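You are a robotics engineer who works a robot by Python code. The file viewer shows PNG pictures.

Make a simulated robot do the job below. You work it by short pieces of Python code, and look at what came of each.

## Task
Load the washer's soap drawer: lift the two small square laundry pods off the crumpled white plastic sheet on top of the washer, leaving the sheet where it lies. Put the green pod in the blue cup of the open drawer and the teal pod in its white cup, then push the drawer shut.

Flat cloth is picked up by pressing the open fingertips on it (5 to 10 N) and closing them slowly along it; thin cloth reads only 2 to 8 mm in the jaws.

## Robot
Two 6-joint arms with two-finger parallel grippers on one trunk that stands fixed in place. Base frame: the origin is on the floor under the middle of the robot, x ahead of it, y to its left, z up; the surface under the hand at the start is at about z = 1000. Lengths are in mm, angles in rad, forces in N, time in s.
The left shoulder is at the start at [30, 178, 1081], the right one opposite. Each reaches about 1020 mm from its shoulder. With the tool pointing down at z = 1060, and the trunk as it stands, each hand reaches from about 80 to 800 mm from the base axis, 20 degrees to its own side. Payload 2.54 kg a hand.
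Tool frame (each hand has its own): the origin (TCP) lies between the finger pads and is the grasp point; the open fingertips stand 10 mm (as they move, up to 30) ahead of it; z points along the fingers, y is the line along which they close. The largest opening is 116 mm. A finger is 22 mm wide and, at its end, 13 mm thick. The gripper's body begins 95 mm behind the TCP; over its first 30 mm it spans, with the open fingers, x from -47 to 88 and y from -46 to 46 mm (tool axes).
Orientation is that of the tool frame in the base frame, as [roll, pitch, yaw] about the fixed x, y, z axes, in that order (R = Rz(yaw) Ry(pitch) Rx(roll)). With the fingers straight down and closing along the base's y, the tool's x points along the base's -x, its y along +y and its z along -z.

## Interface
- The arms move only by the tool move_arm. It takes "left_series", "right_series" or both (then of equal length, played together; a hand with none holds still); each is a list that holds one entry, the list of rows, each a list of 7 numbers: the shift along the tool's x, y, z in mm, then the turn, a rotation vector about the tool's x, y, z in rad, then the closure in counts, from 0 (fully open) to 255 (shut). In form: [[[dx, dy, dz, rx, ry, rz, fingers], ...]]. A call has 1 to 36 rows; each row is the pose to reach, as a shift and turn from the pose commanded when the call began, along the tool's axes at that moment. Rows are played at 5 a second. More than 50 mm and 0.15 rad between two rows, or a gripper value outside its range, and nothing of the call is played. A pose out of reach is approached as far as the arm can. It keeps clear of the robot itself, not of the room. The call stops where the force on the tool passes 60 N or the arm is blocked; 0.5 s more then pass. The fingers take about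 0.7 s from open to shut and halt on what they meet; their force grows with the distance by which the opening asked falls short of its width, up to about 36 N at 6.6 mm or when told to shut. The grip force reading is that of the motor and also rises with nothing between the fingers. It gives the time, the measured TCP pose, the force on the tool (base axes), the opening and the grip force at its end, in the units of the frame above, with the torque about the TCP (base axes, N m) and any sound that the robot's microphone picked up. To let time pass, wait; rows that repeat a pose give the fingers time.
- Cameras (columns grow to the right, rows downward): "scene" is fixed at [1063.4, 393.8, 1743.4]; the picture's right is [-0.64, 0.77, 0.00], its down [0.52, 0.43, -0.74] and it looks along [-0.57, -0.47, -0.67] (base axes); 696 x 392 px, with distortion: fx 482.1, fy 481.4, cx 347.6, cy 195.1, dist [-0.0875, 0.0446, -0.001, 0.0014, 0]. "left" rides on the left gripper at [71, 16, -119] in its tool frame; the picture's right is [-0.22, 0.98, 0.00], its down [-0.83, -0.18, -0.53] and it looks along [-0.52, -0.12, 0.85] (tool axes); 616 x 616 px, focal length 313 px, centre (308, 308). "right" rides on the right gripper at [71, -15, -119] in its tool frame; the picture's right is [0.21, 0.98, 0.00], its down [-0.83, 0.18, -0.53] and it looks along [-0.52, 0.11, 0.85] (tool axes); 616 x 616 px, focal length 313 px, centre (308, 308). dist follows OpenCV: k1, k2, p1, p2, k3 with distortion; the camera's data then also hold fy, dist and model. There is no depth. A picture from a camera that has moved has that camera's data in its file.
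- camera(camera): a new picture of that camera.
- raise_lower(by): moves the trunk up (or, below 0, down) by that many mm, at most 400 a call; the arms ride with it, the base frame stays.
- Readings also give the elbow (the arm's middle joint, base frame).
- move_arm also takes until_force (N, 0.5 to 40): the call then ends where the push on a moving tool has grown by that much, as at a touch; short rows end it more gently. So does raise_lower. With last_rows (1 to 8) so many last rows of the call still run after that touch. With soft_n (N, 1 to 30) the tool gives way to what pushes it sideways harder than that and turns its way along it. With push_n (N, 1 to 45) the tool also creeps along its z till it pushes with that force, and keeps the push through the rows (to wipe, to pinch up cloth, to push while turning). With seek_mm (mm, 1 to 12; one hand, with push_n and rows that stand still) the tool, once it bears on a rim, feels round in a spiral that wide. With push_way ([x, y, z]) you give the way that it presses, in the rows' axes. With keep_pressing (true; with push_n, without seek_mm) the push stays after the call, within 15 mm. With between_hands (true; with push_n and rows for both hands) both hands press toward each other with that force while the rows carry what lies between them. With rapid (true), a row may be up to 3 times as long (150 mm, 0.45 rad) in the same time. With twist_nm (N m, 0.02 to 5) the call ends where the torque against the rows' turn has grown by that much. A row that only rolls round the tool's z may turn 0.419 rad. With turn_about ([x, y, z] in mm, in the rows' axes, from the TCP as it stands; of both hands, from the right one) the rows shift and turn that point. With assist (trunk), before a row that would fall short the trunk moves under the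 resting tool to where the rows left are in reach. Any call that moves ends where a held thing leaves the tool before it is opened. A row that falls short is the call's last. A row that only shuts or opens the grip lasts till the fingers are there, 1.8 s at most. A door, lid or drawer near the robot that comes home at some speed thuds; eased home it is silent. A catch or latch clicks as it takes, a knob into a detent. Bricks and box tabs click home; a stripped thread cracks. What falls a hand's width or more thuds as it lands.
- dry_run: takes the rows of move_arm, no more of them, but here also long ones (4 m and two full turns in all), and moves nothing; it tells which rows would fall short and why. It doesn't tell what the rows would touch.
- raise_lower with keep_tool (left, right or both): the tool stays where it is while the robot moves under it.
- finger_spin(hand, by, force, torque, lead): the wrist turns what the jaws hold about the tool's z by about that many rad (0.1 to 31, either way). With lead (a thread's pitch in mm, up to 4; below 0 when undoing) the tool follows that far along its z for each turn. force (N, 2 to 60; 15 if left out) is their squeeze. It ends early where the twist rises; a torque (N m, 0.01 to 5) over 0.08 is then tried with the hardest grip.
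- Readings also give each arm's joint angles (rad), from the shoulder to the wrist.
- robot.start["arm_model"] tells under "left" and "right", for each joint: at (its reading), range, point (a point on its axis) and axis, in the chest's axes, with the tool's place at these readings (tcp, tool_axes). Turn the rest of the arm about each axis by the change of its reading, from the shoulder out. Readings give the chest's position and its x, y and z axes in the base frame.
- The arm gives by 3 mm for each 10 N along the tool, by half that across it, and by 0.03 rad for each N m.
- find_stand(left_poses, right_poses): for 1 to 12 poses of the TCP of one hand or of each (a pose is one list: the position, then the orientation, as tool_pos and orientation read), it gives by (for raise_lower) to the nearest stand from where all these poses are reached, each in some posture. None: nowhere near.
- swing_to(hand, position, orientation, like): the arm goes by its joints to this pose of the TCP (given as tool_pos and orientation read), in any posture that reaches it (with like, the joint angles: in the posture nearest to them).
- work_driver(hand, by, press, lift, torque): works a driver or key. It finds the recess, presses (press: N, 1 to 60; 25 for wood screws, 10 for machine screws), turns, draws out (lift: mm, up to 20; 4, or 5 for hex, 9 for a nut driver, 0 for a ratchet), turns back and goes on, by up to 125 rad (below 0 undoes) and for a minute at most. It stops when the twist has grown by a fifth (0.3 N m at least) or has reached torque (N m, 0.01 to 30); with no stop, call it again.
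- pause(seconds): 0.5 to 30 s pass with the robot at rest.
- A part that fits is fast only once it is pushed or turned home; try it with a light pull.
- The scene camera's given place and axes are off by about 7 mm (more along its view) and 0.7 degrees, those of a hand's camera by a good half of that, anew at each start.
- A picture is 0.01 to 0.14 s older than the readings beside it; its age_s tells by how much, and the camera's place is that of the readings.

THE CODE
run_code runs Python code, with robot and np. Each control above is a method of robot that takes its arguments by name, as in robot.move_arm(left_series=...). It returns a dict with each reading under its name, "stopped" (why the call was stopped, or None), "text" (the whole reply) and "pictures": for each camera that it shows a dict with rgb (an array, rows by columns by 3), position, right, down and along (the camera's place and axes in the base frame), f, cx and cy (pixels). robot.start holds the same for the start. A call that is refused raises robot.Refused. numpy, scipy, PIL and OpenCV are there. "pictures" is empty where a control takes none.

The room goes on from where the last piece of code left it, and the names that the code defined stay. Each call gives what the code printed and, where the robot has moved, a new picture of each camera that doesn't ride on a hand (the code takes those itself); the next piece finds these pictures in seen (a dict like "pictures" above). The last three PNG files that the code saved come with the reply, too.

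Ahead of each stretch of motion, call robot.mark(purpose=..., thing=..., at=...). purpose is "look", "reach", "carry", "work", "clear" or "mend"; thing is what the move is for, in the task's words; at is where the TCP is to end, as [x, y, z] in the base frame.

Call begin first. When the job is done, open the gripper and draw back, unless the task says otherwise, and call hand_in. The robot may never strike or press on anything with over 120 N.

Request:
begin()

```text
The code runs in /workdir/runs/start0.
t: 0.0
left_tool_pos: [546.9, 240.2, 1361.4]
left_orientation: [3.14, -0.001, 3.139]
left_ft_force: [-0.3, -0.4, -0.5]
left_torque: [0.0, 0.0, -0.01]
left_width: 116.0
left_finger_force: 0.1
left_joint angles: [0.117, 0.515, 0.0, 0.831, 0.0, 1.567, -0.119]
left_elbow: [203.1, 194.4, 1388.3]
right_tool_pos: [502.3, -262.7, 1312.3]
right_orientation: [3.141, -0.001, -3.141]
right_ft_force: [0.1, -0.1, 0.3]
right_torque: [-0.02, 0.02, 0.0]
right_width: 116.1
right_finger_force: 0.1
right_joint angles: [0.182, 0.223, 0.0, 1.15, 0.0, 1.569, -0.182]
right_elbow: [105.9, -194.5, 1426.7]
trunk travel left (down, up): [-129.0, 411.0]
chest position: [2.2, 1.0, 1080.1]
chest axes: [[1.0, -0.0004, -0.0028], [0.0004, 1.0, -0.0008], [0.0028, 0.0008, 1.0]]
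at 0 s; pictures: scene
```

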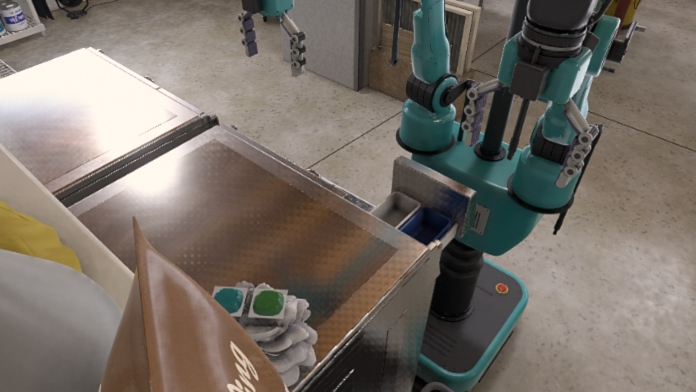

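```python
from PIL import Image
import json
print(robot.start.keys())
print(robot.start['arm_model'])
pics={}
for c in ['scene','left','right']:
    r=robot.camera(camera=c)
    p=r['pictures'][c]
    pics[c]=p
    print(c,{k:v for k,v in p.items() if k!='rgb'})
    im=Image.fromarray(p['rgb'])
    if c=='scene': im=im.resize((im.width*2,im.height*2),Image.LANCZOS)
    im.save(f'{c}0.png')
```

```text
dict_keys(['stopped', 'text', 't', 'left_tool_pos', 'left_orientation', 'left_ft_force', 'left_torque', 'left_width', 'left_finger_force', 'left_joint angles', 'left_elbow', 'right_tool_pos', 'right_orientation', 'right_ft_force', 'right_torque', 'right_width', 'right_finger_force', 'right_joint angles', 'right_elbow', 'trunk travel left (down, up)', 'chest position', 'chest axes', 'pictures', 'arm_model'])
{'left': {'at': [0.11764, 0.51522, 0.0, 0.8306, 0.0, 1.56783, -0.11798], 'range': [[-2.25147, 2.25147], [-0.90757, 1.46608], [0.0, 0.0], [0.48869, 2.9147], [-2.86234, 2.86234], [-2.00713, 2.00713], [-3.00197, 3.00197]], 'point': [[27.5, 177.4, -162.4], [27.0, 177.3, 1.4], [78.7, 183.3, 93.8], [199.2, 197.5, 309.6], [437.9, 225.6, 530.4], [537.2, 237.3, 530.6], [537.6, 237.4, 465.6]], 'axis': [[-0.0028, -0.0008, 1.0], [0.0, 0.0, 0.0], [0.0, 0.0, 0.0], [0.0, 0.0, 0.0], [-0.9931, -0.1174, -0.0028], [-0.1174, 0.9931, 0.0004], [-0.0058, -0.0011, 1.0]], 'slides': [False, False, False, False, False, False, False], 'tcp': [538.7, 237.6, 285.6], 'tool_axes': [[-1.0, 0.0003, -0.0058], [0.0003, 1.0, 0.0011], [0.0058, 0.0011, -1.0]]}, 'right': {'at': [0.18151, 0.22393, 0.0, 1.15052, 0.00017, 1.56905, -0.18117], 'range': [[-2.25147, 2.25147], [-0.90757, 1.46608], [0.0, 0.0], [0.48869, 2.9147], [-2.86234, 2.86234], [-2.00713, 2.00713], [-3.00197, 3.00197]], 'point': [[27.5, -178.9, -162.7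], [27.0, -179.0, 1.1], [49.9, -183.3, 104.6], [103.3, -193.4, 346.1], [396.0, -247.3, 480.0], [494.4, -265.4, 480.3], [494.7, -265.3, 415.3]], 'axis': [[0.0028, 0.0008, -1.0], [0.0, 0.0, 0.0], [0.0, 0.0, 0.0], [0.0, 0.0, 0.0], [0.9836, -0.1805, 0.0026], [0.1805, 0.9836, 0.0015], [0.0046, 0.0007, -1.0]], 'slides': [False, False, False, False, False, False, False], 'tcp': [495.5, -265.2, 235.3], 'tool_axes': [[-1.0, 0.0005, -0.0046], [0.0005, 1.0, 0.0007], [0.0046, 0.0007, -1.0]]}}
scene {'position': array([1063.4,  393.8, 1743.4]), 'right': array([-0.6361,  0.7716,  0.    ]), 'down': array([ 0.5185,  0.4275, -0.7405]), 'along': array([-0.5714, -0.4711, -0.672 ]), 'f': 482.1, 'cx': 347.6, 'cy': 195.1, 'fy': 481.4, 'dist': array([-0.0875,  0.0446, -0.001 ,  0.0014,  0.    ]), 'model': 'radial', 'age_s': 0.066}
left {'position': array([ 477.5,  255.9, 1479.1]), 'right': array([ 0.2147,  0.9767, -0.0012]), 'down': array([ 0.8249, -0.1807,  0.5356]), 'along': array([ 0.5229, -0.1159, -0.8445]), 'f': 313.4, 'cx': 308.0, 'cy': 308.0, 'age_s': 0.034}
right {'position': array([ 432.3, -277.7, 1432.1]), 'right': array([-0.2135,  0.977 , -0.0014]), 'down': array([0.8263, 0.1813, 0.5333]), 'along': array([ 0.5212,  0.1127, -0.8459]), 'f': 313.4, 'cx': 308.0, 'cy': 308.0, 'age_s': 0.029}
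at 0 s; pictures: scene0.png, left0.png, right0.png
```

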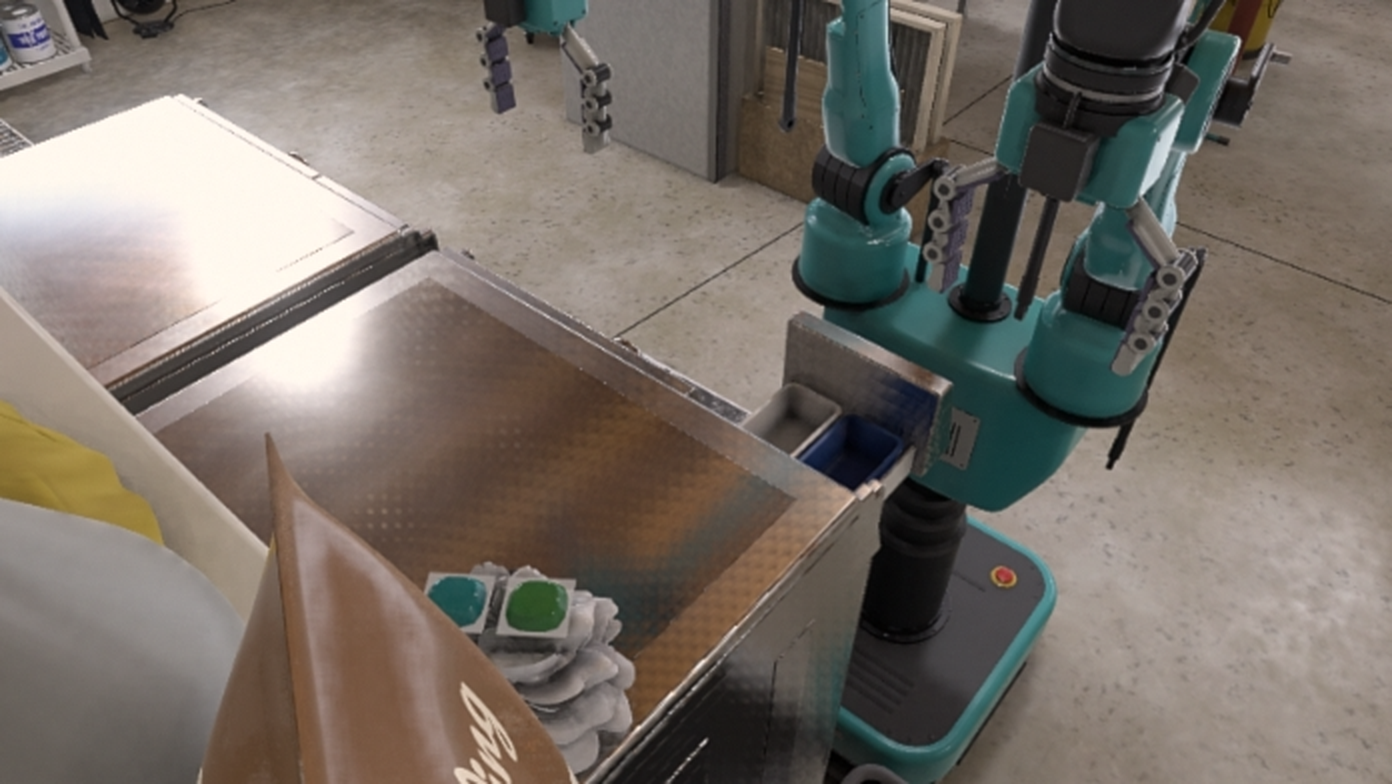

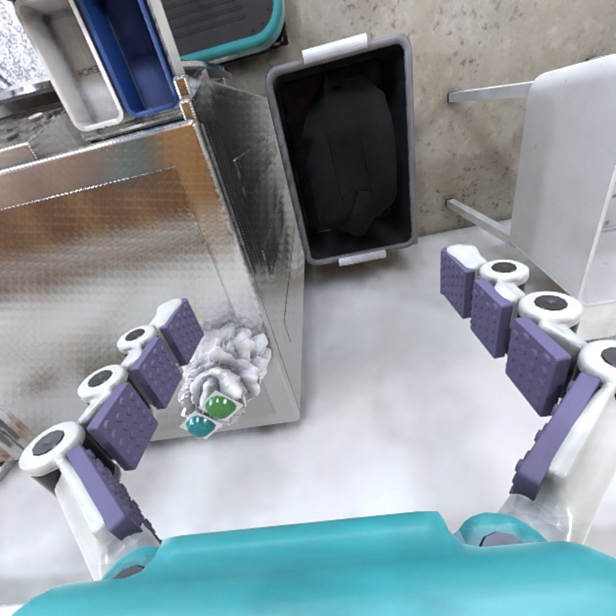

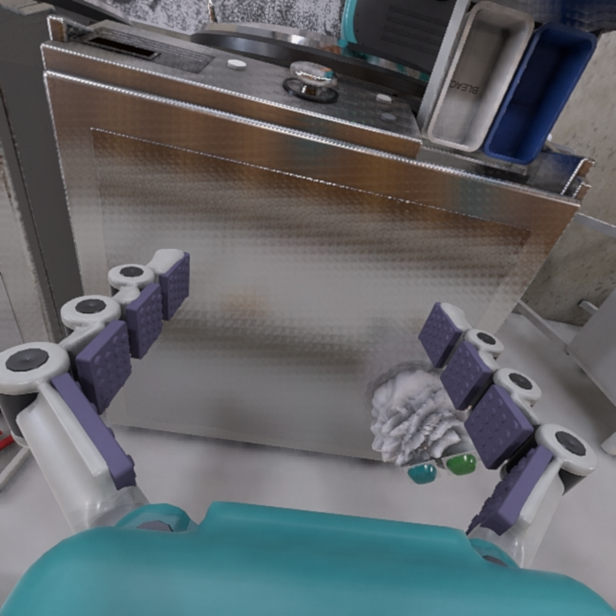

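```python
import cv2
from scipy.spatial.transform import Rotation as Rot
def crop(p,box,s,name,grid=10):
    im=Image.fromarray(p['rgb']).crop(box); im=im.resize((im.width*s,im.height*s),Image.BICUBIC)
    from PIL import ImageDraw
    d=ImageDraw.Draw(im)
    for x in range((box[0]//grid+1)*grid,box[2],grid):
        X=(x-box[0]+0.5)*s; d.line([(X,0),(X,8)],fill=(255,0,0)); d.text((X+2,8),str(x),fill=(255,0,0))
    for y in range((box[1]//grid+1)*grid,box[3],grid):
        Y=(y-box[1]+0.5)*s; d.line([(0,Y),(8,Y)],fill=(255,0,0)); d.text((10,Y-5),str(y),fill=(255,0,0))
    im.save(name)
def ray(p,u,v):
    K=np.array([[p['f'],0,p['cx']],[0,p.get('fy',p['f']),p['cy']],[0,0,1]])
    if 'dist' in p:
        x,y=cv2.undistortPoints(np.array([[[u,v]]],float),K,np.array(p['dist']))[0,0]
    else: x,y=(u-p['cx'])/p['f'],(v-p['cy'])/p['f']
    d=x*p['right']+y*p['down']+p['along']
    return np.array(p['position']),d/np.linalg.norm(d)
def proj(p,P):
    d=np.array(P)-p['position']
    c=np.array([d@p['right'],d@p['down'],d@p['along']])
    K=np.array([[p['f'],0,p['cx']],[0,p.get('fy',p['f']),p['cy']],[0,0,1]])
    return cv2.projectPoints(c[None],np.zeros(3),np.zeros(3),K,np.array(p.get('dist',np.zeros(5))))[0][0,0]
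def tri(obs):
    A=np.zeros((3,3));b=np.zeros(3)
    for p,u,v in obs:
        o,d=ray(p,u,v);M=np.eye(3)-np.outer(d,d);A+=M;b+=M@o
    P=np.linalg.solve(A,b)
    return P.round(1),[ (proj(p,P)-[u,v]).round(1).tolist() for p,u,v in obs]
def onz(p,u,v,z):
    o,d=ray(p,u,v);return (o+d*(z-o[2])/d[2]).round(1)
crop(pics['scene'],(195,265,335,392),7,'a.png')
crop(pics['left'],(160,310,290,450),7,'b.png')
crop(pics['right'],(355,355,495,495),7,'c.png')
```

```text
at 0 s; pictures: a.png, b.png, c.png
```

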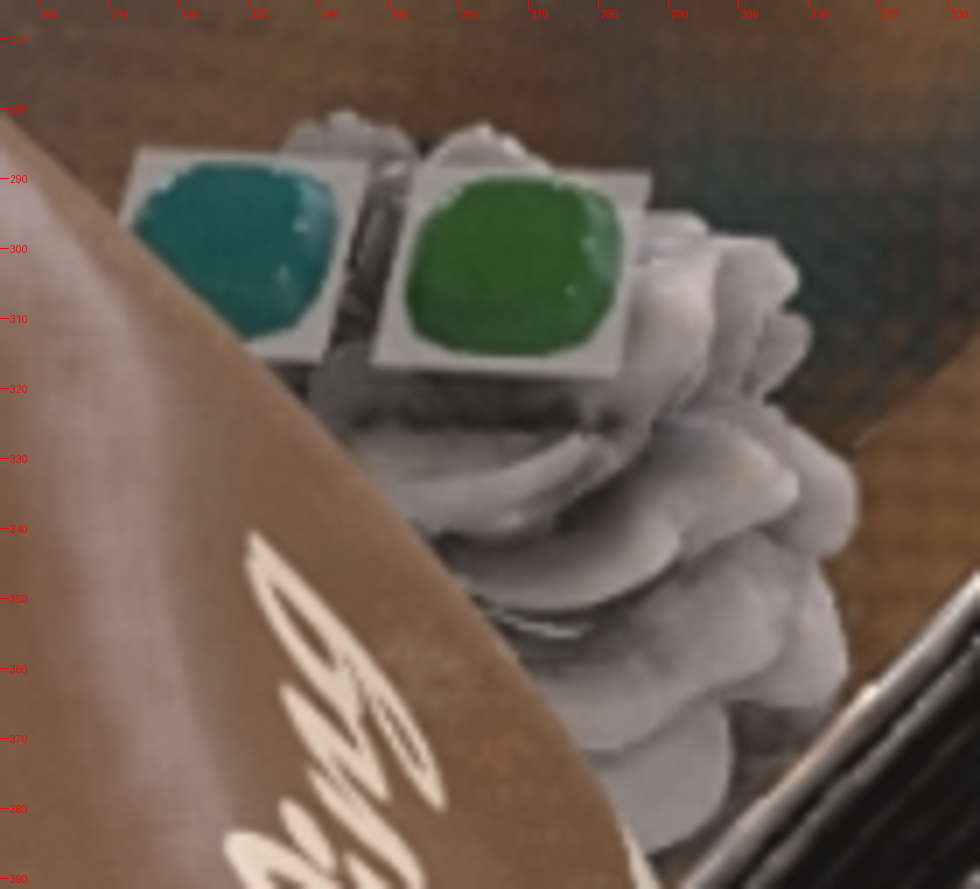

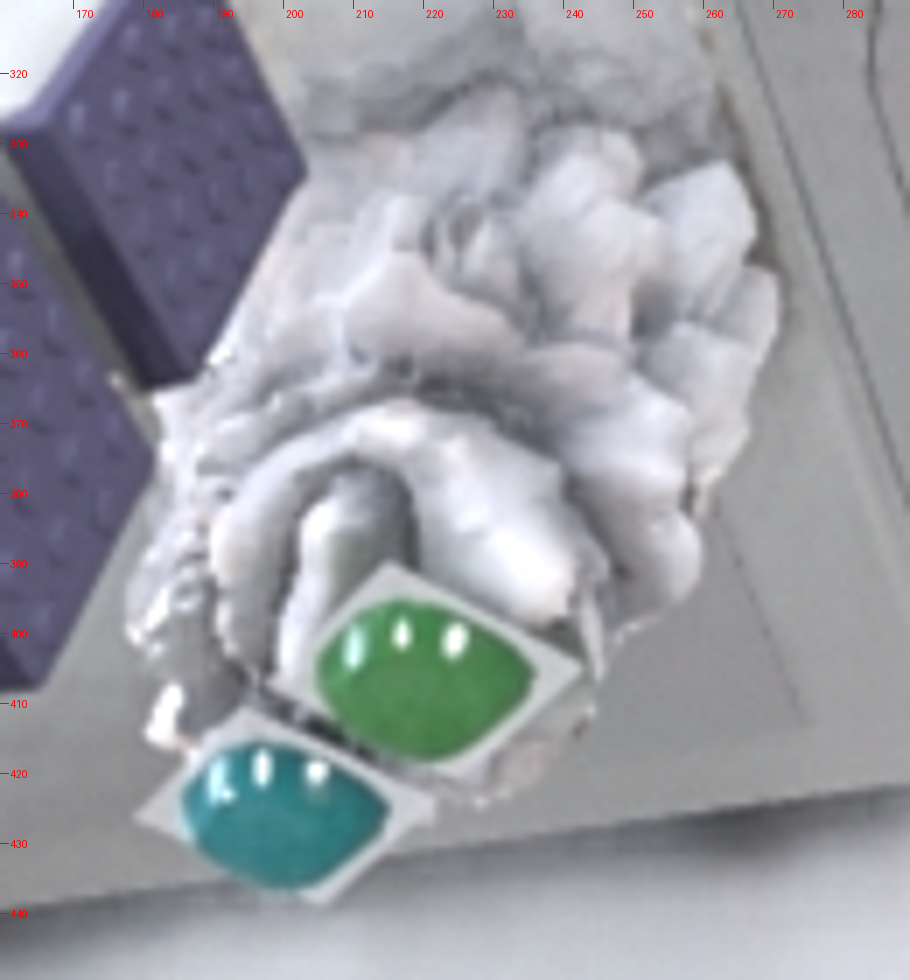

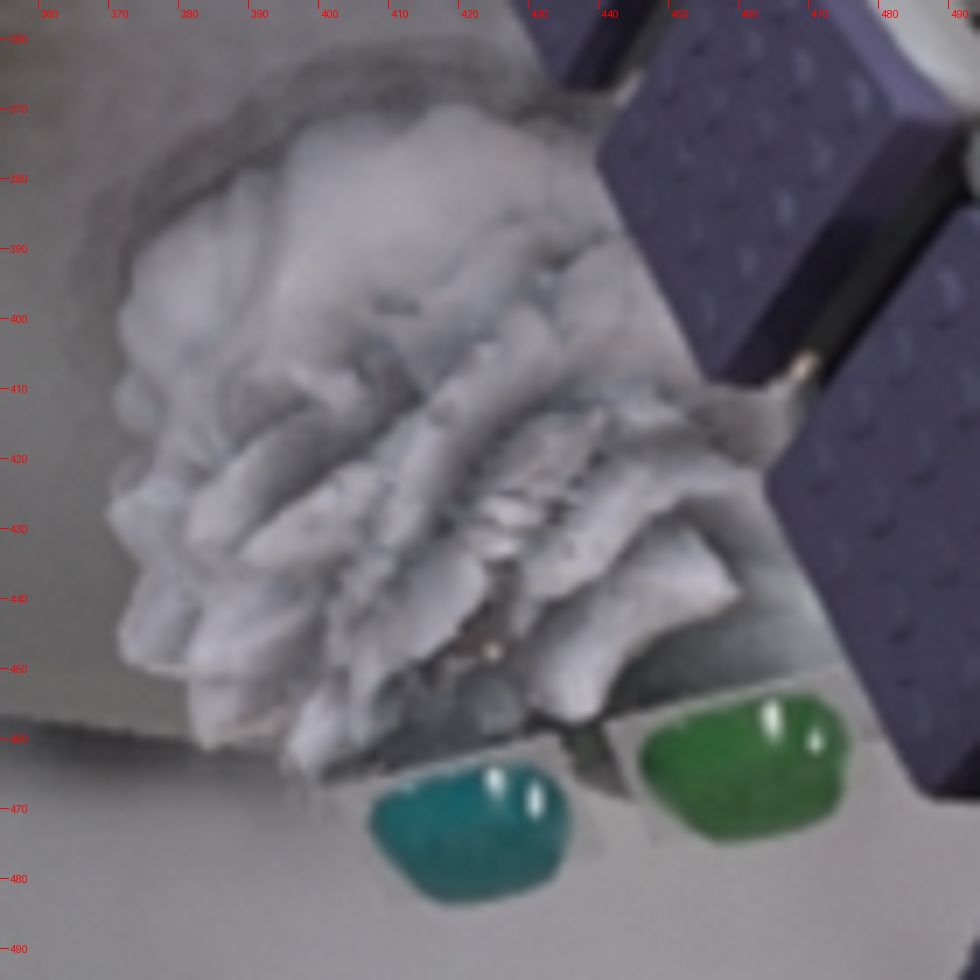

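```python
S,L,R=pics['scene'],pics['left'],pics['right']
print('green c',tri([(S,268,302.3),(L,220,406.5),(R,461,464)]))
print('teal c',tri([(S,228,300),(L,200,426),(R,421.7,473.5)]))
print('g -x',tri([(S,287,289),(L,215.3,389.7)]))
print('g +y',tri([(S,283,318),(L,243,405)]))
print('g +x',tri([(S,247.5,316.3),(L,226,421)]))
print('g -y',tri([(S,253.5,288.3),(L,198.5,407),(R,440,457.5)]))
print('t -x',tri([(S,247,287),(L,195,410),(R,434,459)]))
print('t +y',tri([(S,240.3,315.8),(L,222,425)]))
print('t -y',tri([(S,214.3,285.5),(L,179,426.3)]))
crop(S,(350,140,490,265),7,'a.png')
crop(L,(0,0,230,170),5,'b.png')
crop(R,(400,0,616,220),5,'c.png')
```

```text
green c (array([ 820.7,   42.7, 1158.6]), [[-0.4, 0.4], [-0.6, 0.5], [0.7, -0.5]])
teal c (array([ 856.3,   -4.9, 1159.2]), [[-0.5, 0.6], [-0.8, 0.4], [0.8, -0.4]])
g -x (array([ 785.2,   48.5, 1158.4]), [[0.6, 0.7], [-0.9, 0.5]])
g +y (array([ 824.7,   78.4, 1158.2]), [[0.1, 0.1], [-0.2, 0.1]])
g +x (array([ 855.5,   38.7, 1157.8]), [[0.6, 0.8], [-0.8, 0.5]])
g -y (array([ 816.6,    7.6, 1156.4]), [[0.1, 1.1], [-1.3, 0.4], [0.7, 0.1]])
t -x (array([ 8.2150e+02, -4.0000e-01,  1.1571e+03]), [[0.6, 1.3], [-1.6, 0.5], [0.4, 0.2]])
t +y (array([ 861.9,   30.3, 1158.8]), [[0.4, 0.5], [-0.6, 0.3]])
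t -y (array([ 851.6,  -39.8, 1158.3]), [[0.7, 1.1], [-1.2, 0.7]])
at 0 s; pictures: a.png, b.png, c.png
```

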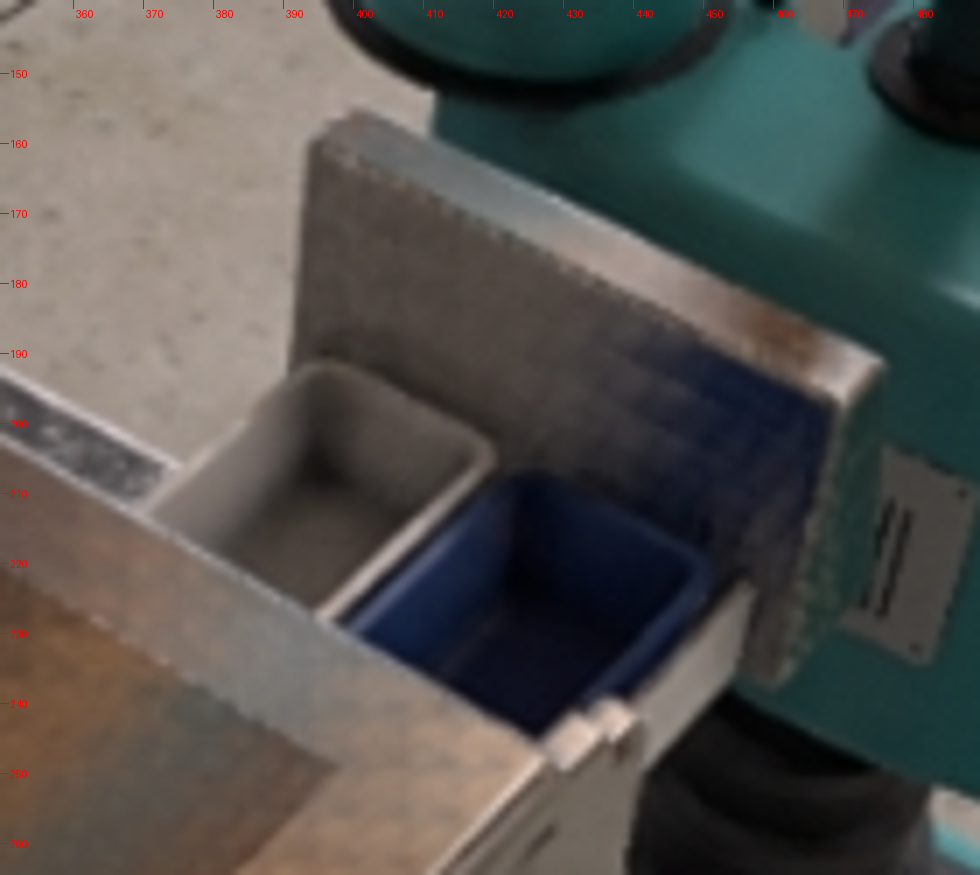

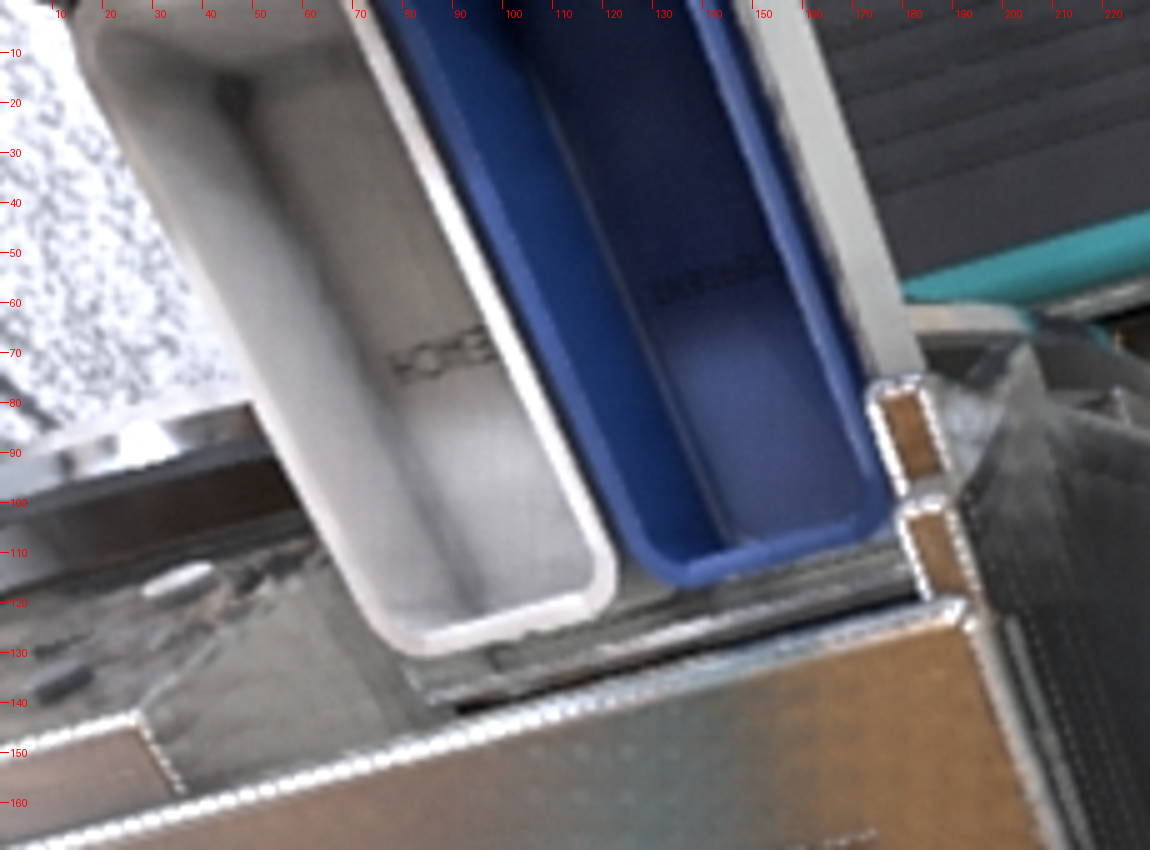

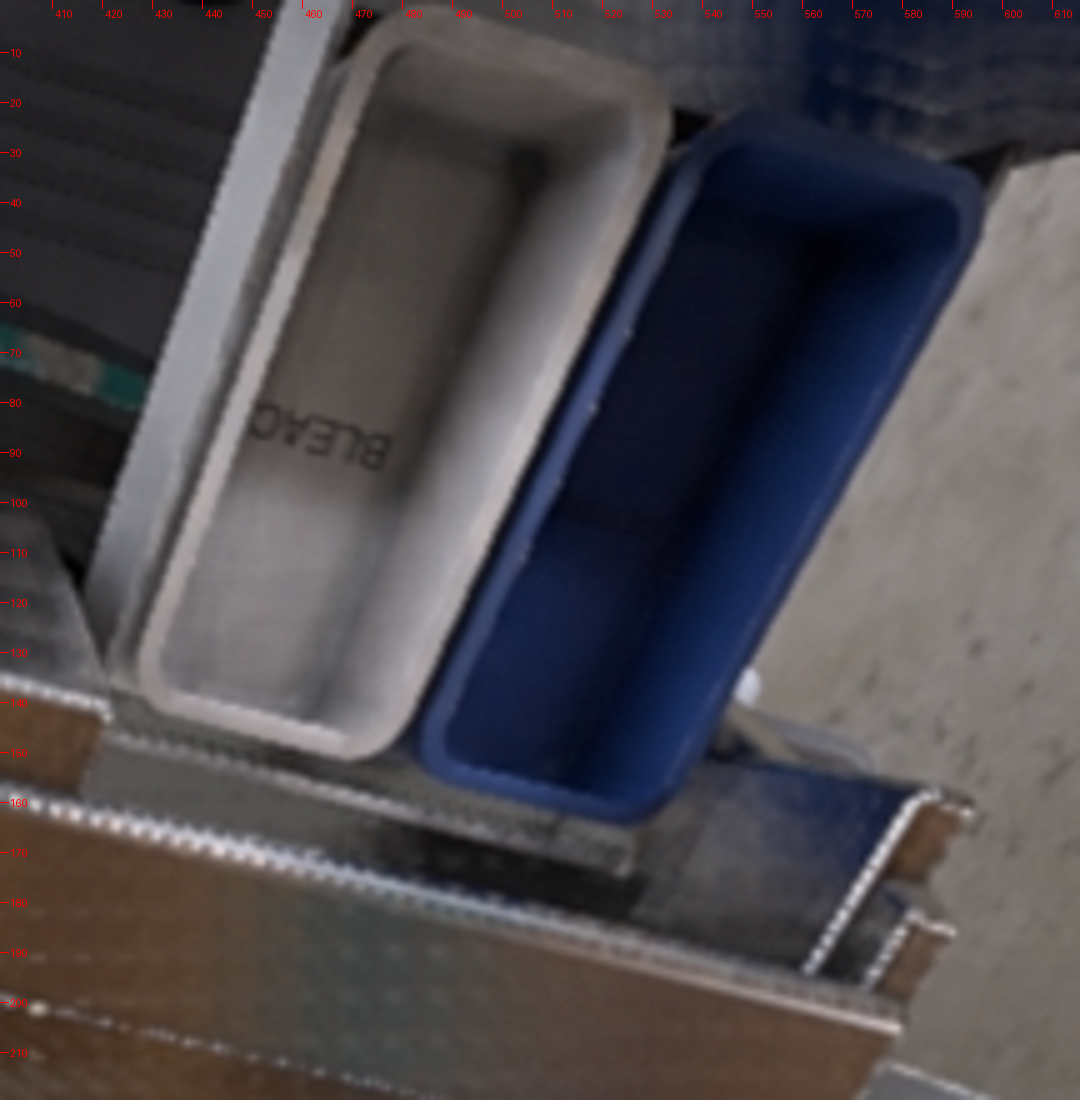

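```python
print('washer corner',tri([(S,427,247.5),(L,193,123),(R,579,205)]))
print('inner corner',tri([(S,397.5,249),(L,175,166.5),(R,528,229)]))
print('white rear -y',tri([(L,79,128),(R,430,139)]))
print('white rear +y',tri([(L,120,120),(R,474,149)]))
print('blue rear -y',tri([(L,133,114),(R,486,153)]))
print('blue rear +y',tri([(L,176,104),(R,529,161)]))
print('white front -y',tri([(S,394,192.5),(L,17,3),(R,478,4)]))
print('white front +y',tri([(S,419,204),(R,531,18)]))
print('blue front -y',tri([(S,424,208),(R,546,25)]))
print('blue front +y',tri([(S,450.5,220),(R,594,37)]))
print('cheek',tri([(S,438,241),(L,178,77),(R,588,159)]))
for z in [1000,980,960,950,940]:
    print(z,[onz(S,u,v,z) for u,v in [(394,160),(400,155.5),(475.5,191),(469,197.5)]])
print('heap', [onz(S,u,v,1000) for u,v in [(298,370),(316,340),(310,310)]],[onz(L,u,v,1000) for u,v in [(270,352),(232,322),(200,330)]],[onz(R,u,v,1000) for u,v in [(371,400),(420,370),(371,445)]])
```

```text
washer corner (array([ 458.4,  102.7, 1002.8]), [[-0.8, 1.6], [-2.1, -0.9], [2.9, -0.4]])
inner corner (array([ 501.6,   56.8, 1002.4]), [[-2.0, 1.8], [-1.9, -1.1], [4.1, -0.7]])
white rear -y (array([426.9, -98.2, 917.6]), [[0.7, 1.4], [0.7, -1.5]])
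white rear +y (array([428.1, -30. , 917.7]), [[-0.3, -0.7], [-0.3, 0.6]])
blue rear -y (array([427. ,  -8.1, 914.4]), [[0.4, 0.9], [0.5, -0.9]])
blue rear +y (array([426.1,  61.4, 912.6]), [[-0.4, -1.4], [-0.8, 1.2]])
white front -y (array([279. , -98.6, 914. ]), [[-0.1, 1.4], [-2.5, 0.8], [2.5, -2.7]])
white front +y (array([276.4, -28.2, 915.8]), [[-1.5, 0.8], [3.9, -3.2]])
blue front -y (array([280.7,  -8.9, 918.2]), [[-0.8, 0.4], [2.1, -1.7]])
blue front +y (array([274.5,  61.5, 914.1]), [[-1.6, 1.0], [4.9, -3.4]])
cheek (array([405.1,  98.2, 975.8]), [[-1.5, 0.9], [-0.6, -1.5], [2.8, -0.6]])
1000 [array([ 256.8, -121. , 1000. ]), array([ 232.1, -120.1, 1000. ]), array([ 231. ,   93.4, 1000. ]), array([ 260.7,   92.6, 1000. ])]
980 [array([ 235.1, -134.9,  980. ]), array([ 209.7, -133.9,  980. ]), array([208.6,  85.3, 980. ]), array([239.1,  84.5, 980. ])]
960 [array([ 213.4, -148.7,  960. ]), array([ 187.4, -147.7,  960. ]), array([186.2,  77.2, 960. ]), array([217.5,  76.4, 960. ])]
950 [array([ 202.6, -155.7,  950. ]), array([ 176.2, -154.6,  950. ]), array([175. ,  73.2, 950. ]), array([206.7,  72.4, 950. ])]
940 [array([ 191.7, -162.6,  940. ]), array([ 165. , -161.5,  940. ]), array([163.9,  69.1, 940. ]), array([195.9,  68.3, 940. ])]
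heap [array([ 816.3,   83.5, 1000. ]), array([ 755.3,   68.6, 1000. ]), array([ 716.2,   18.5, 1000. ])] [array([ 859.1,   94.1, 1000. ]), array([ 774. ,   45.2, 1000. ]), array([ 778.6,  -20.4, 1000. ])] [array([ 884. ,  -50.7, 1000. ]), array([ 787.1,   12.6, 1000. ]), array([1024.,   -4., 1000.])]
at 0 s; pictures: none, as the robot has not moved
```

```python
print('washer back',onz(L,300,422,1002),onz(R,115,427,1002),onz(R,370,458,1002))
for z in [1300,1350,1400,1450,1500,1550,1600]:
    print(z,onz(S,1,145,z),onz(S,133,274,z),'bag apex',onz(S,134,217,z),'bag edge',onz(S,286,386,z))
def Rtool(close_deg,tilt_deg,lean_deg=0):
    # tool y horizontal at close_deg; z tilted toward close_deg-90
    a=np.radians(close_deg);y=np.array([np.cos(a),np.sin(a),0]);z=np.array([0,0,-1.]);x=np.cross(y,z)
    M=np.column_stack([x,y,z])
    return M@Rot.from_rotvec([0,-np.radians(tilt_deg),0]).as_matrix()@Rot.from_rotvec([-np.radians(lean_deg),0,0]).as_matrix()
def rpy(M): return Rot.from_matrix(M).as_euler('xyz').tolist()
print(Rtool(37,30).round(2), Rtool(37,0,10).round(2))
G=np.array([820.7,42.7,1158.]);T=np.array([856.3,-4.9,1158.])
for t in [0,10,20,25,30,35,40,45,50,60]:
    out=[]
    for P in (G,T):
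        r=robot.find_stand(left_poses=[list(P)+rpy(Rtool(37,t))]); out.append(r['text'][:100] if isinstance(r,dict) else r)
    r=robot.find_stand(right_poses=[list(T)+rpy(Rtool(127,t))]); out.append(r['text'][:100] if isinstance(r,dict) else r)
    print(t,out)
```

```text
washer back [1077.9  104.2 1002. ] [1079.2 -558.9 1002. ] [1068.8    8.2 1002. ]
1300 [ 949.9 -425.  1300. ] [ 954.5  -24.1 1300. ] bag apex [ 900.1 -107.9 1300. ] bag edge [ 935.6  211.4 1300. ]
1350 [ 962.7 -332.7 1350. ] [ 966.8   23.1 1350. ] bag apex [ 918.5  -51.4 1350. ] bag edge [ 950.  232. 1350.]
1400 [ 975.5 -240.3 1400. ] [ 979.    70.2 1400. ] bag apex [ 936.9    5.2 1400. ] bag edge [ 964.4  252.5 1400. ]
1450 [ 988.3 -148.  1450. ] [ 991.3  117.3 1450. ] bag apex [ 955.3   61.8 1450. ] bag edge [ 978.8  273.1 1450. ]
1500 [1001.1  -55.7 1500. ] [1003.6  164.4 1500. ] bag apex [ 973.7  118.4 1500. ] bag edge [ 993.2  293.7 1500. ]
1550 [1013.9   36.7 1550. ] [1015.9  211.5 1550. ] bag apex [ 992.2  175.  1550. ] bag edge [1007.6  314.2 1550. ]
1600 [1026.7  129.  1600. ] [1028.2  258.7 1600. ] bag apex [1010.6  231.5 1600. ] bag edge [1022.1  334.8 1600. ]
[[-0.52  0.8   0.3 ]
 [ 0.69  0.6  -0.4 ]
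 [-0.5   0.   -0.87]] [[-0.6   0.79  0.14]
 [ 0.8   0.59  0.1 ]
 [ 0.    0.17 -0.98]]
0 ['by: None', 'by: None', 'by: None']
10 ['by: None', 'by: None', 'by: None']
20 ['by: None', 'by: None', 'by: None']
25 ['by: 300.0', 'by: None', 'by: None']
30 ['by: 200.0', 'by: None', 'by: 300.0']
35 ['by: 200.0', 'by: None', 'by: 200.0']
40 ['by: 200.0', 'by: 200.0', 'by: 200.0']
45 ['by: 200.0', 'by: 200.0', 'by: 200.0']
50 ['by: 200.0', 'by: 200.0', 'by: 200.0']
60 ['by: 200.0', 'by: 200.0', 'by: 200.0']
at 0 s; pictures: scene
```

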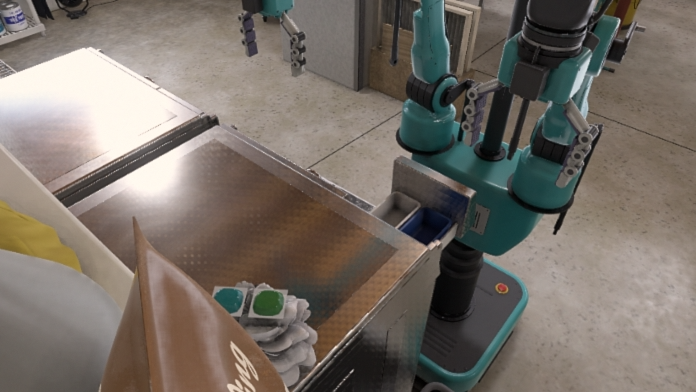

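```python
state={k:v for k,v in robot.start.items()}
def pose(h,st=None):
    st=st or state
    return np.array(st[h+'_tool_pos'],float),Rot.from_euler('xyz',st[h+'_orientation']).as_matrix()
def row(p0,R0,p,Rm,g):
    return list(map(float,R0.T@(np.array(p)-p0)))+list(map(float,Rot.from_matrix(R0.T@Rm).as_rotvec()))+[float(g)]
p0,R0=pose('left')
for t in [30,40,45,50,60]:
    for P in (G,T):
        r=robot.dry_run(left_series=[[row(p0,R0,P,Rtool(37,t),0)]])
        print(t,P,r['text'])
B=np.array([350,27,900.]);W=np.array([350,-63,900.])
for t in [0,15]:
    for P in (B,W):
        r=robot.dry_run(left_series=[[row(p0,R0,P,Rtool(0,t),0)]])
        print(t,P,r['text'])
```

```text
30 [ 820.7   42.7 1158. ] every row is in reach
30 [ 856.3   -4.9 1158. ] left hand would fall short: row 1 (row 1: the arm is stretched; short by 125.0 mm and 0.297 rad; the last pose is in reach with the trunk moved by 150.0 mm; with assist the robot looks for a place from which the rows are in reach)
40 [ 820.7   42.7 1158. ] every row is in reach
40 [ 856.3   -4.9 1158. ] left hand would fall short: row 1 (row 1: the arm is stretched; short by 10.0 mm and 0.017 rad; the last pose is in reach with the trunk moved by 50.0 mm; with assist the robot looks for a place from which the rows are in reach)
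45 [ 820.7   42.7 1158. ] every row is in reach
45 [ 856.3   -4.9 1158. ] every row is in reach
50 [ 820.7   42.7 1158. ] every row is in reach
50 [ 856.3   -4.9 1158. ] every row is in reach
60 [ 820.7   42.7 1158. ] every row is in reach
60 [ 856.3   -4.9 1158. ] every row is in reach
0 [350.  27. 900.] every row is in reach
0 [350. -63. 900.] every row is in reach
15 [350.  27. 900.] every row is in reach
15 [350. -63. 900.] every row is in reach
at 0 s; pictures: scene
```

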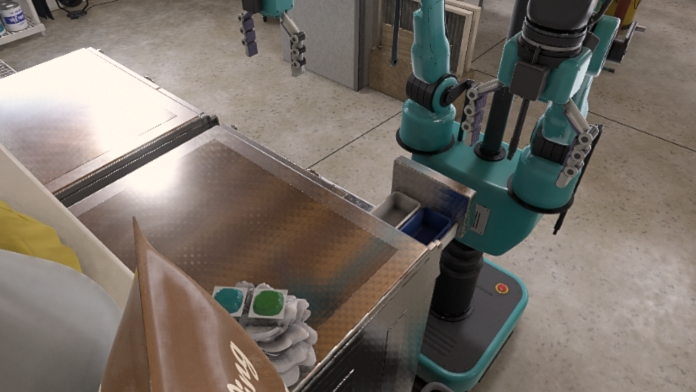

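```python
crop(L,(130,280,230,400),8,'a.png'); crop(L,(420,230,540,370),7,'b.png')
def totool(p,h,st,u,v,y):
    o,d=ray(p,u,v);P,M=pose(h,st);o=M.T@(o-P);d=M.T@d
    return (o+d*(y-o[1])/d[1]).round(1)
for u,v in [(186,298),(203,333)]: print(totool(L,'left',state,u,v,-58))
for u,v in [(441,250),(441,290)]: print(totool(L,'left',state,u,v,58))
from scipy.spatial.transform import Slerp
def path(p0,R0,g0,wps,step=40,rstep=0.12,n=None,ease=True):
    """smooth path through waypoints [(p,R,g)...]; returns list of poses"""
    from scipy.interpolate import PchipInterpolator,CubicSpline
    ps=[p0]+[np.array(w[0],float) for w in wps];Rs=[R0]+[w[1] for w in wps];gs=[g0]+[w[2] for w in wps]
    s=[0]
    for i in range(1,len(ps)):
        s.append(s[-1]+max(np.linalg.norm(ps[i]-ps[i-1])/step,Rot.from_matrix(Rs[i-1].T@Rs[i]).magnitude()/rstep,0.3))
    s=np.array(s);f=PchipInterpolator(s,np.array(ps));sl=Slerp(s,Rot.from_matrix(np.array(Rs)))
    N=n or int(np.ceil(s[-1]))+(2 if ease else 0)
    while True:
        w=np.ones(N)
        if ease and N>=4: w[0]=0.45;w[-1]=0.3;w[-2]=0.7
        t=np.minimum(np.cumsum(w)/w.sum()*s[-1],s[-1])
        out=[(f(x),sl(x).as_matrix(),np.interp(x,s,gs)) for x in t]
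        prev=(p0,R0);ok=True
        for o in out:
            if np.linalg.norm(o[0]-prev[0])>48 or Rot.from_matrix(prev[1].T@o[1]).magnitude()>0.145: ok=False
            prev=o
        if ok: return out
        N+=1
cmd={'left':(p0,R0,0)}
def rows_for(h,poses):
    p,M,g=cmd[h];return [row(p,M,a,b,round(c)) for a,b,c in poses]
def go(h,wps,dry=False,step=40,rstep=0.12,n=None,ease=True,hold=0,**kw):
    global state
    p,M,g=cmd[h];poses=path(p,M,g,wps,step,rstep,n,ease);poses+= [poses[-1]]*hold
    rows=rows_for(h,poses)
    if dry:
        print(len(rows),robot.dry_run(**{h+'_series':[rows]})['text']);return poses
    r=robot.move_arm(**{h+'_series':[rows]},**kw);state=r
    if r['stopped']: 
        a,b=pose(h,r);cmd[h]=(a,b,round(poses[-1][2]))
    else: cmd[h]=(poses[-1][0],poses[-1][1],round(poses[-1][2]))
    print('stopped',r['stopped'],{k:v for k,v in r.items() if k.startswith(h) or k in('t','chest position')})
    return r
Rg=Rtool(37,30)
pre=G-Rg[:,2]*110
print(pre)
_=go('left',[(pre,Rg,90)],dry=True)
```

```text
[  7.2 -58.   11.6]
[-14.  -58.   11.3]
[10.7 58.   2.8]
[-8.  58.   2.2]
[ 787.60017373   86.62495305 1253.26279442]
11 left hand would fall short: row 8, 9, 10, 11 (row 8: the arm is stretched; short by 9.0 mm and 0.035 rad; the last pose is in reach with the trunk moved by 150.0 mm; with assist the robot looks for a place from which the rows are in reach)
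at 0 s; pictures: scene, a.png, b.png
```

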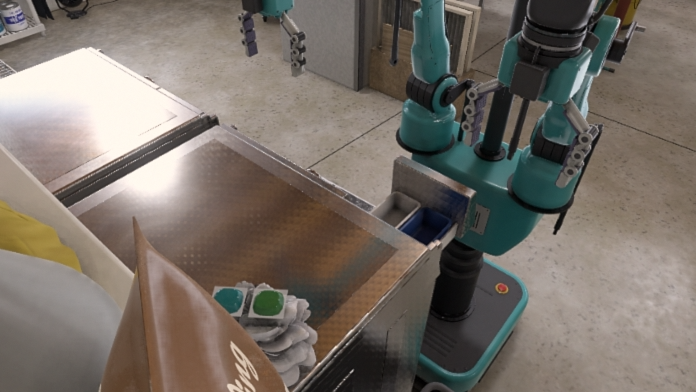

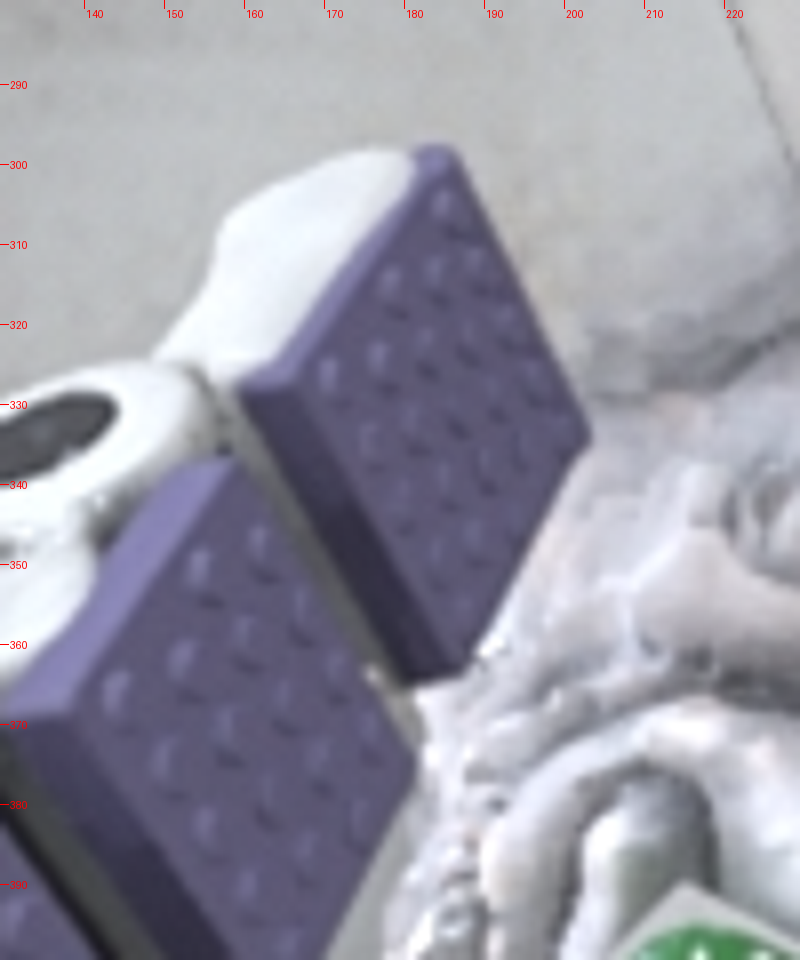

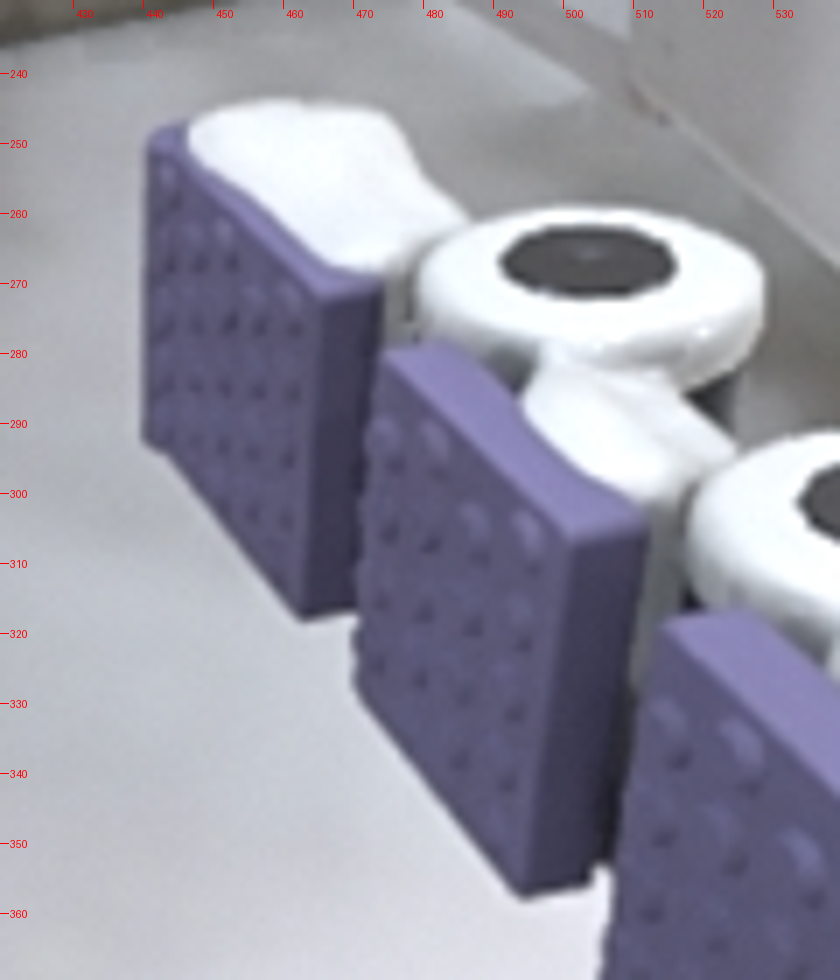

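```python
Rg=Rtool(37.3,40)
pre=G-Rg[:,2]*80
poses=go('left',[(pre,Rg,90)],dry=True)
txt=robot.dry_run(left_series=[rows_for('left',poses)])['text']
if 'every row' in txt:
    robot.mark(purpose='reach',thing='green pod',at=list(map(float,pre)))
    r=go('left',[(pre,Rg,90)])
    L1=robot.camera(camera='left')['pictures']['left'];st1=state
    Image.fromarray(L1['rgb']).resize((1232,1232),Image.BICUBIC).save('a.png')
    print(proj(L1,G),proj(L1,T))
```

```text
12 every row is in reach
stopped None {'t': 4.3, 'left_tool_pos': [787.0, 82.9, 1219.5], 'left_orientation': [-3.141, 0.7, 2.225], 'left_ft_force': [-0.9, 0.6, 0.4], 'left_torque': [-0.01, -0.03, 0.0], 'left_width': 74.5, 'left_finger_force': 0.1, 'left_joint angles': [0.044, 0.738, 0.0, 1.36, 0.604, 1.19, -1.082], 'left_elbow': [268.8, 189.4, 1341.6], "left joints allow a turn about the tool's z of": [1.92, -4.014], 'chest position': [2.7, 0.8, 1080.0]}
[308.41306549 238.40211424] [319.04948571 273.80924478]
at 4 s; pictures: scene, a.png
```

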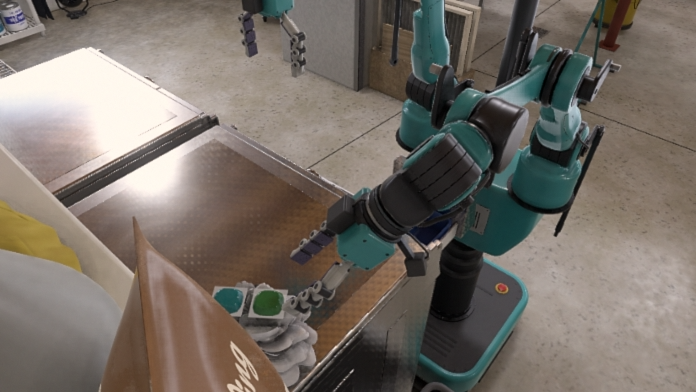

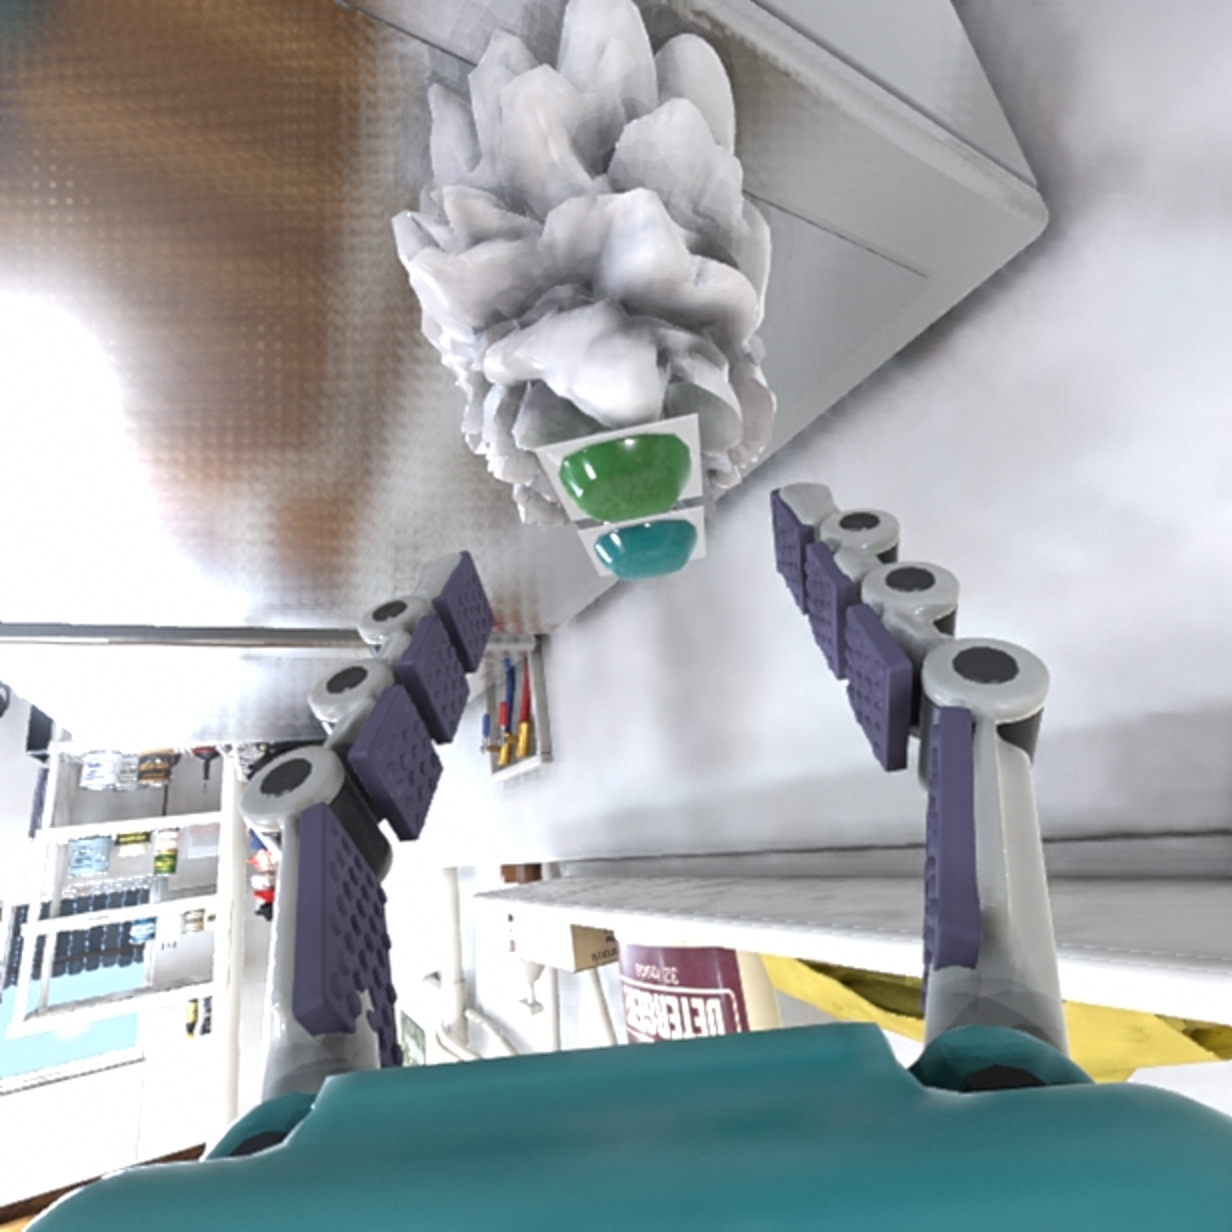

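```python
crop(L1,(220,170,420,340),6,'a.png')
S1=seen['scene'];crop(S1,(200,220,370,350),6,'b.png')
```

```text
at 4 s; pictures: a.png, b.png
```

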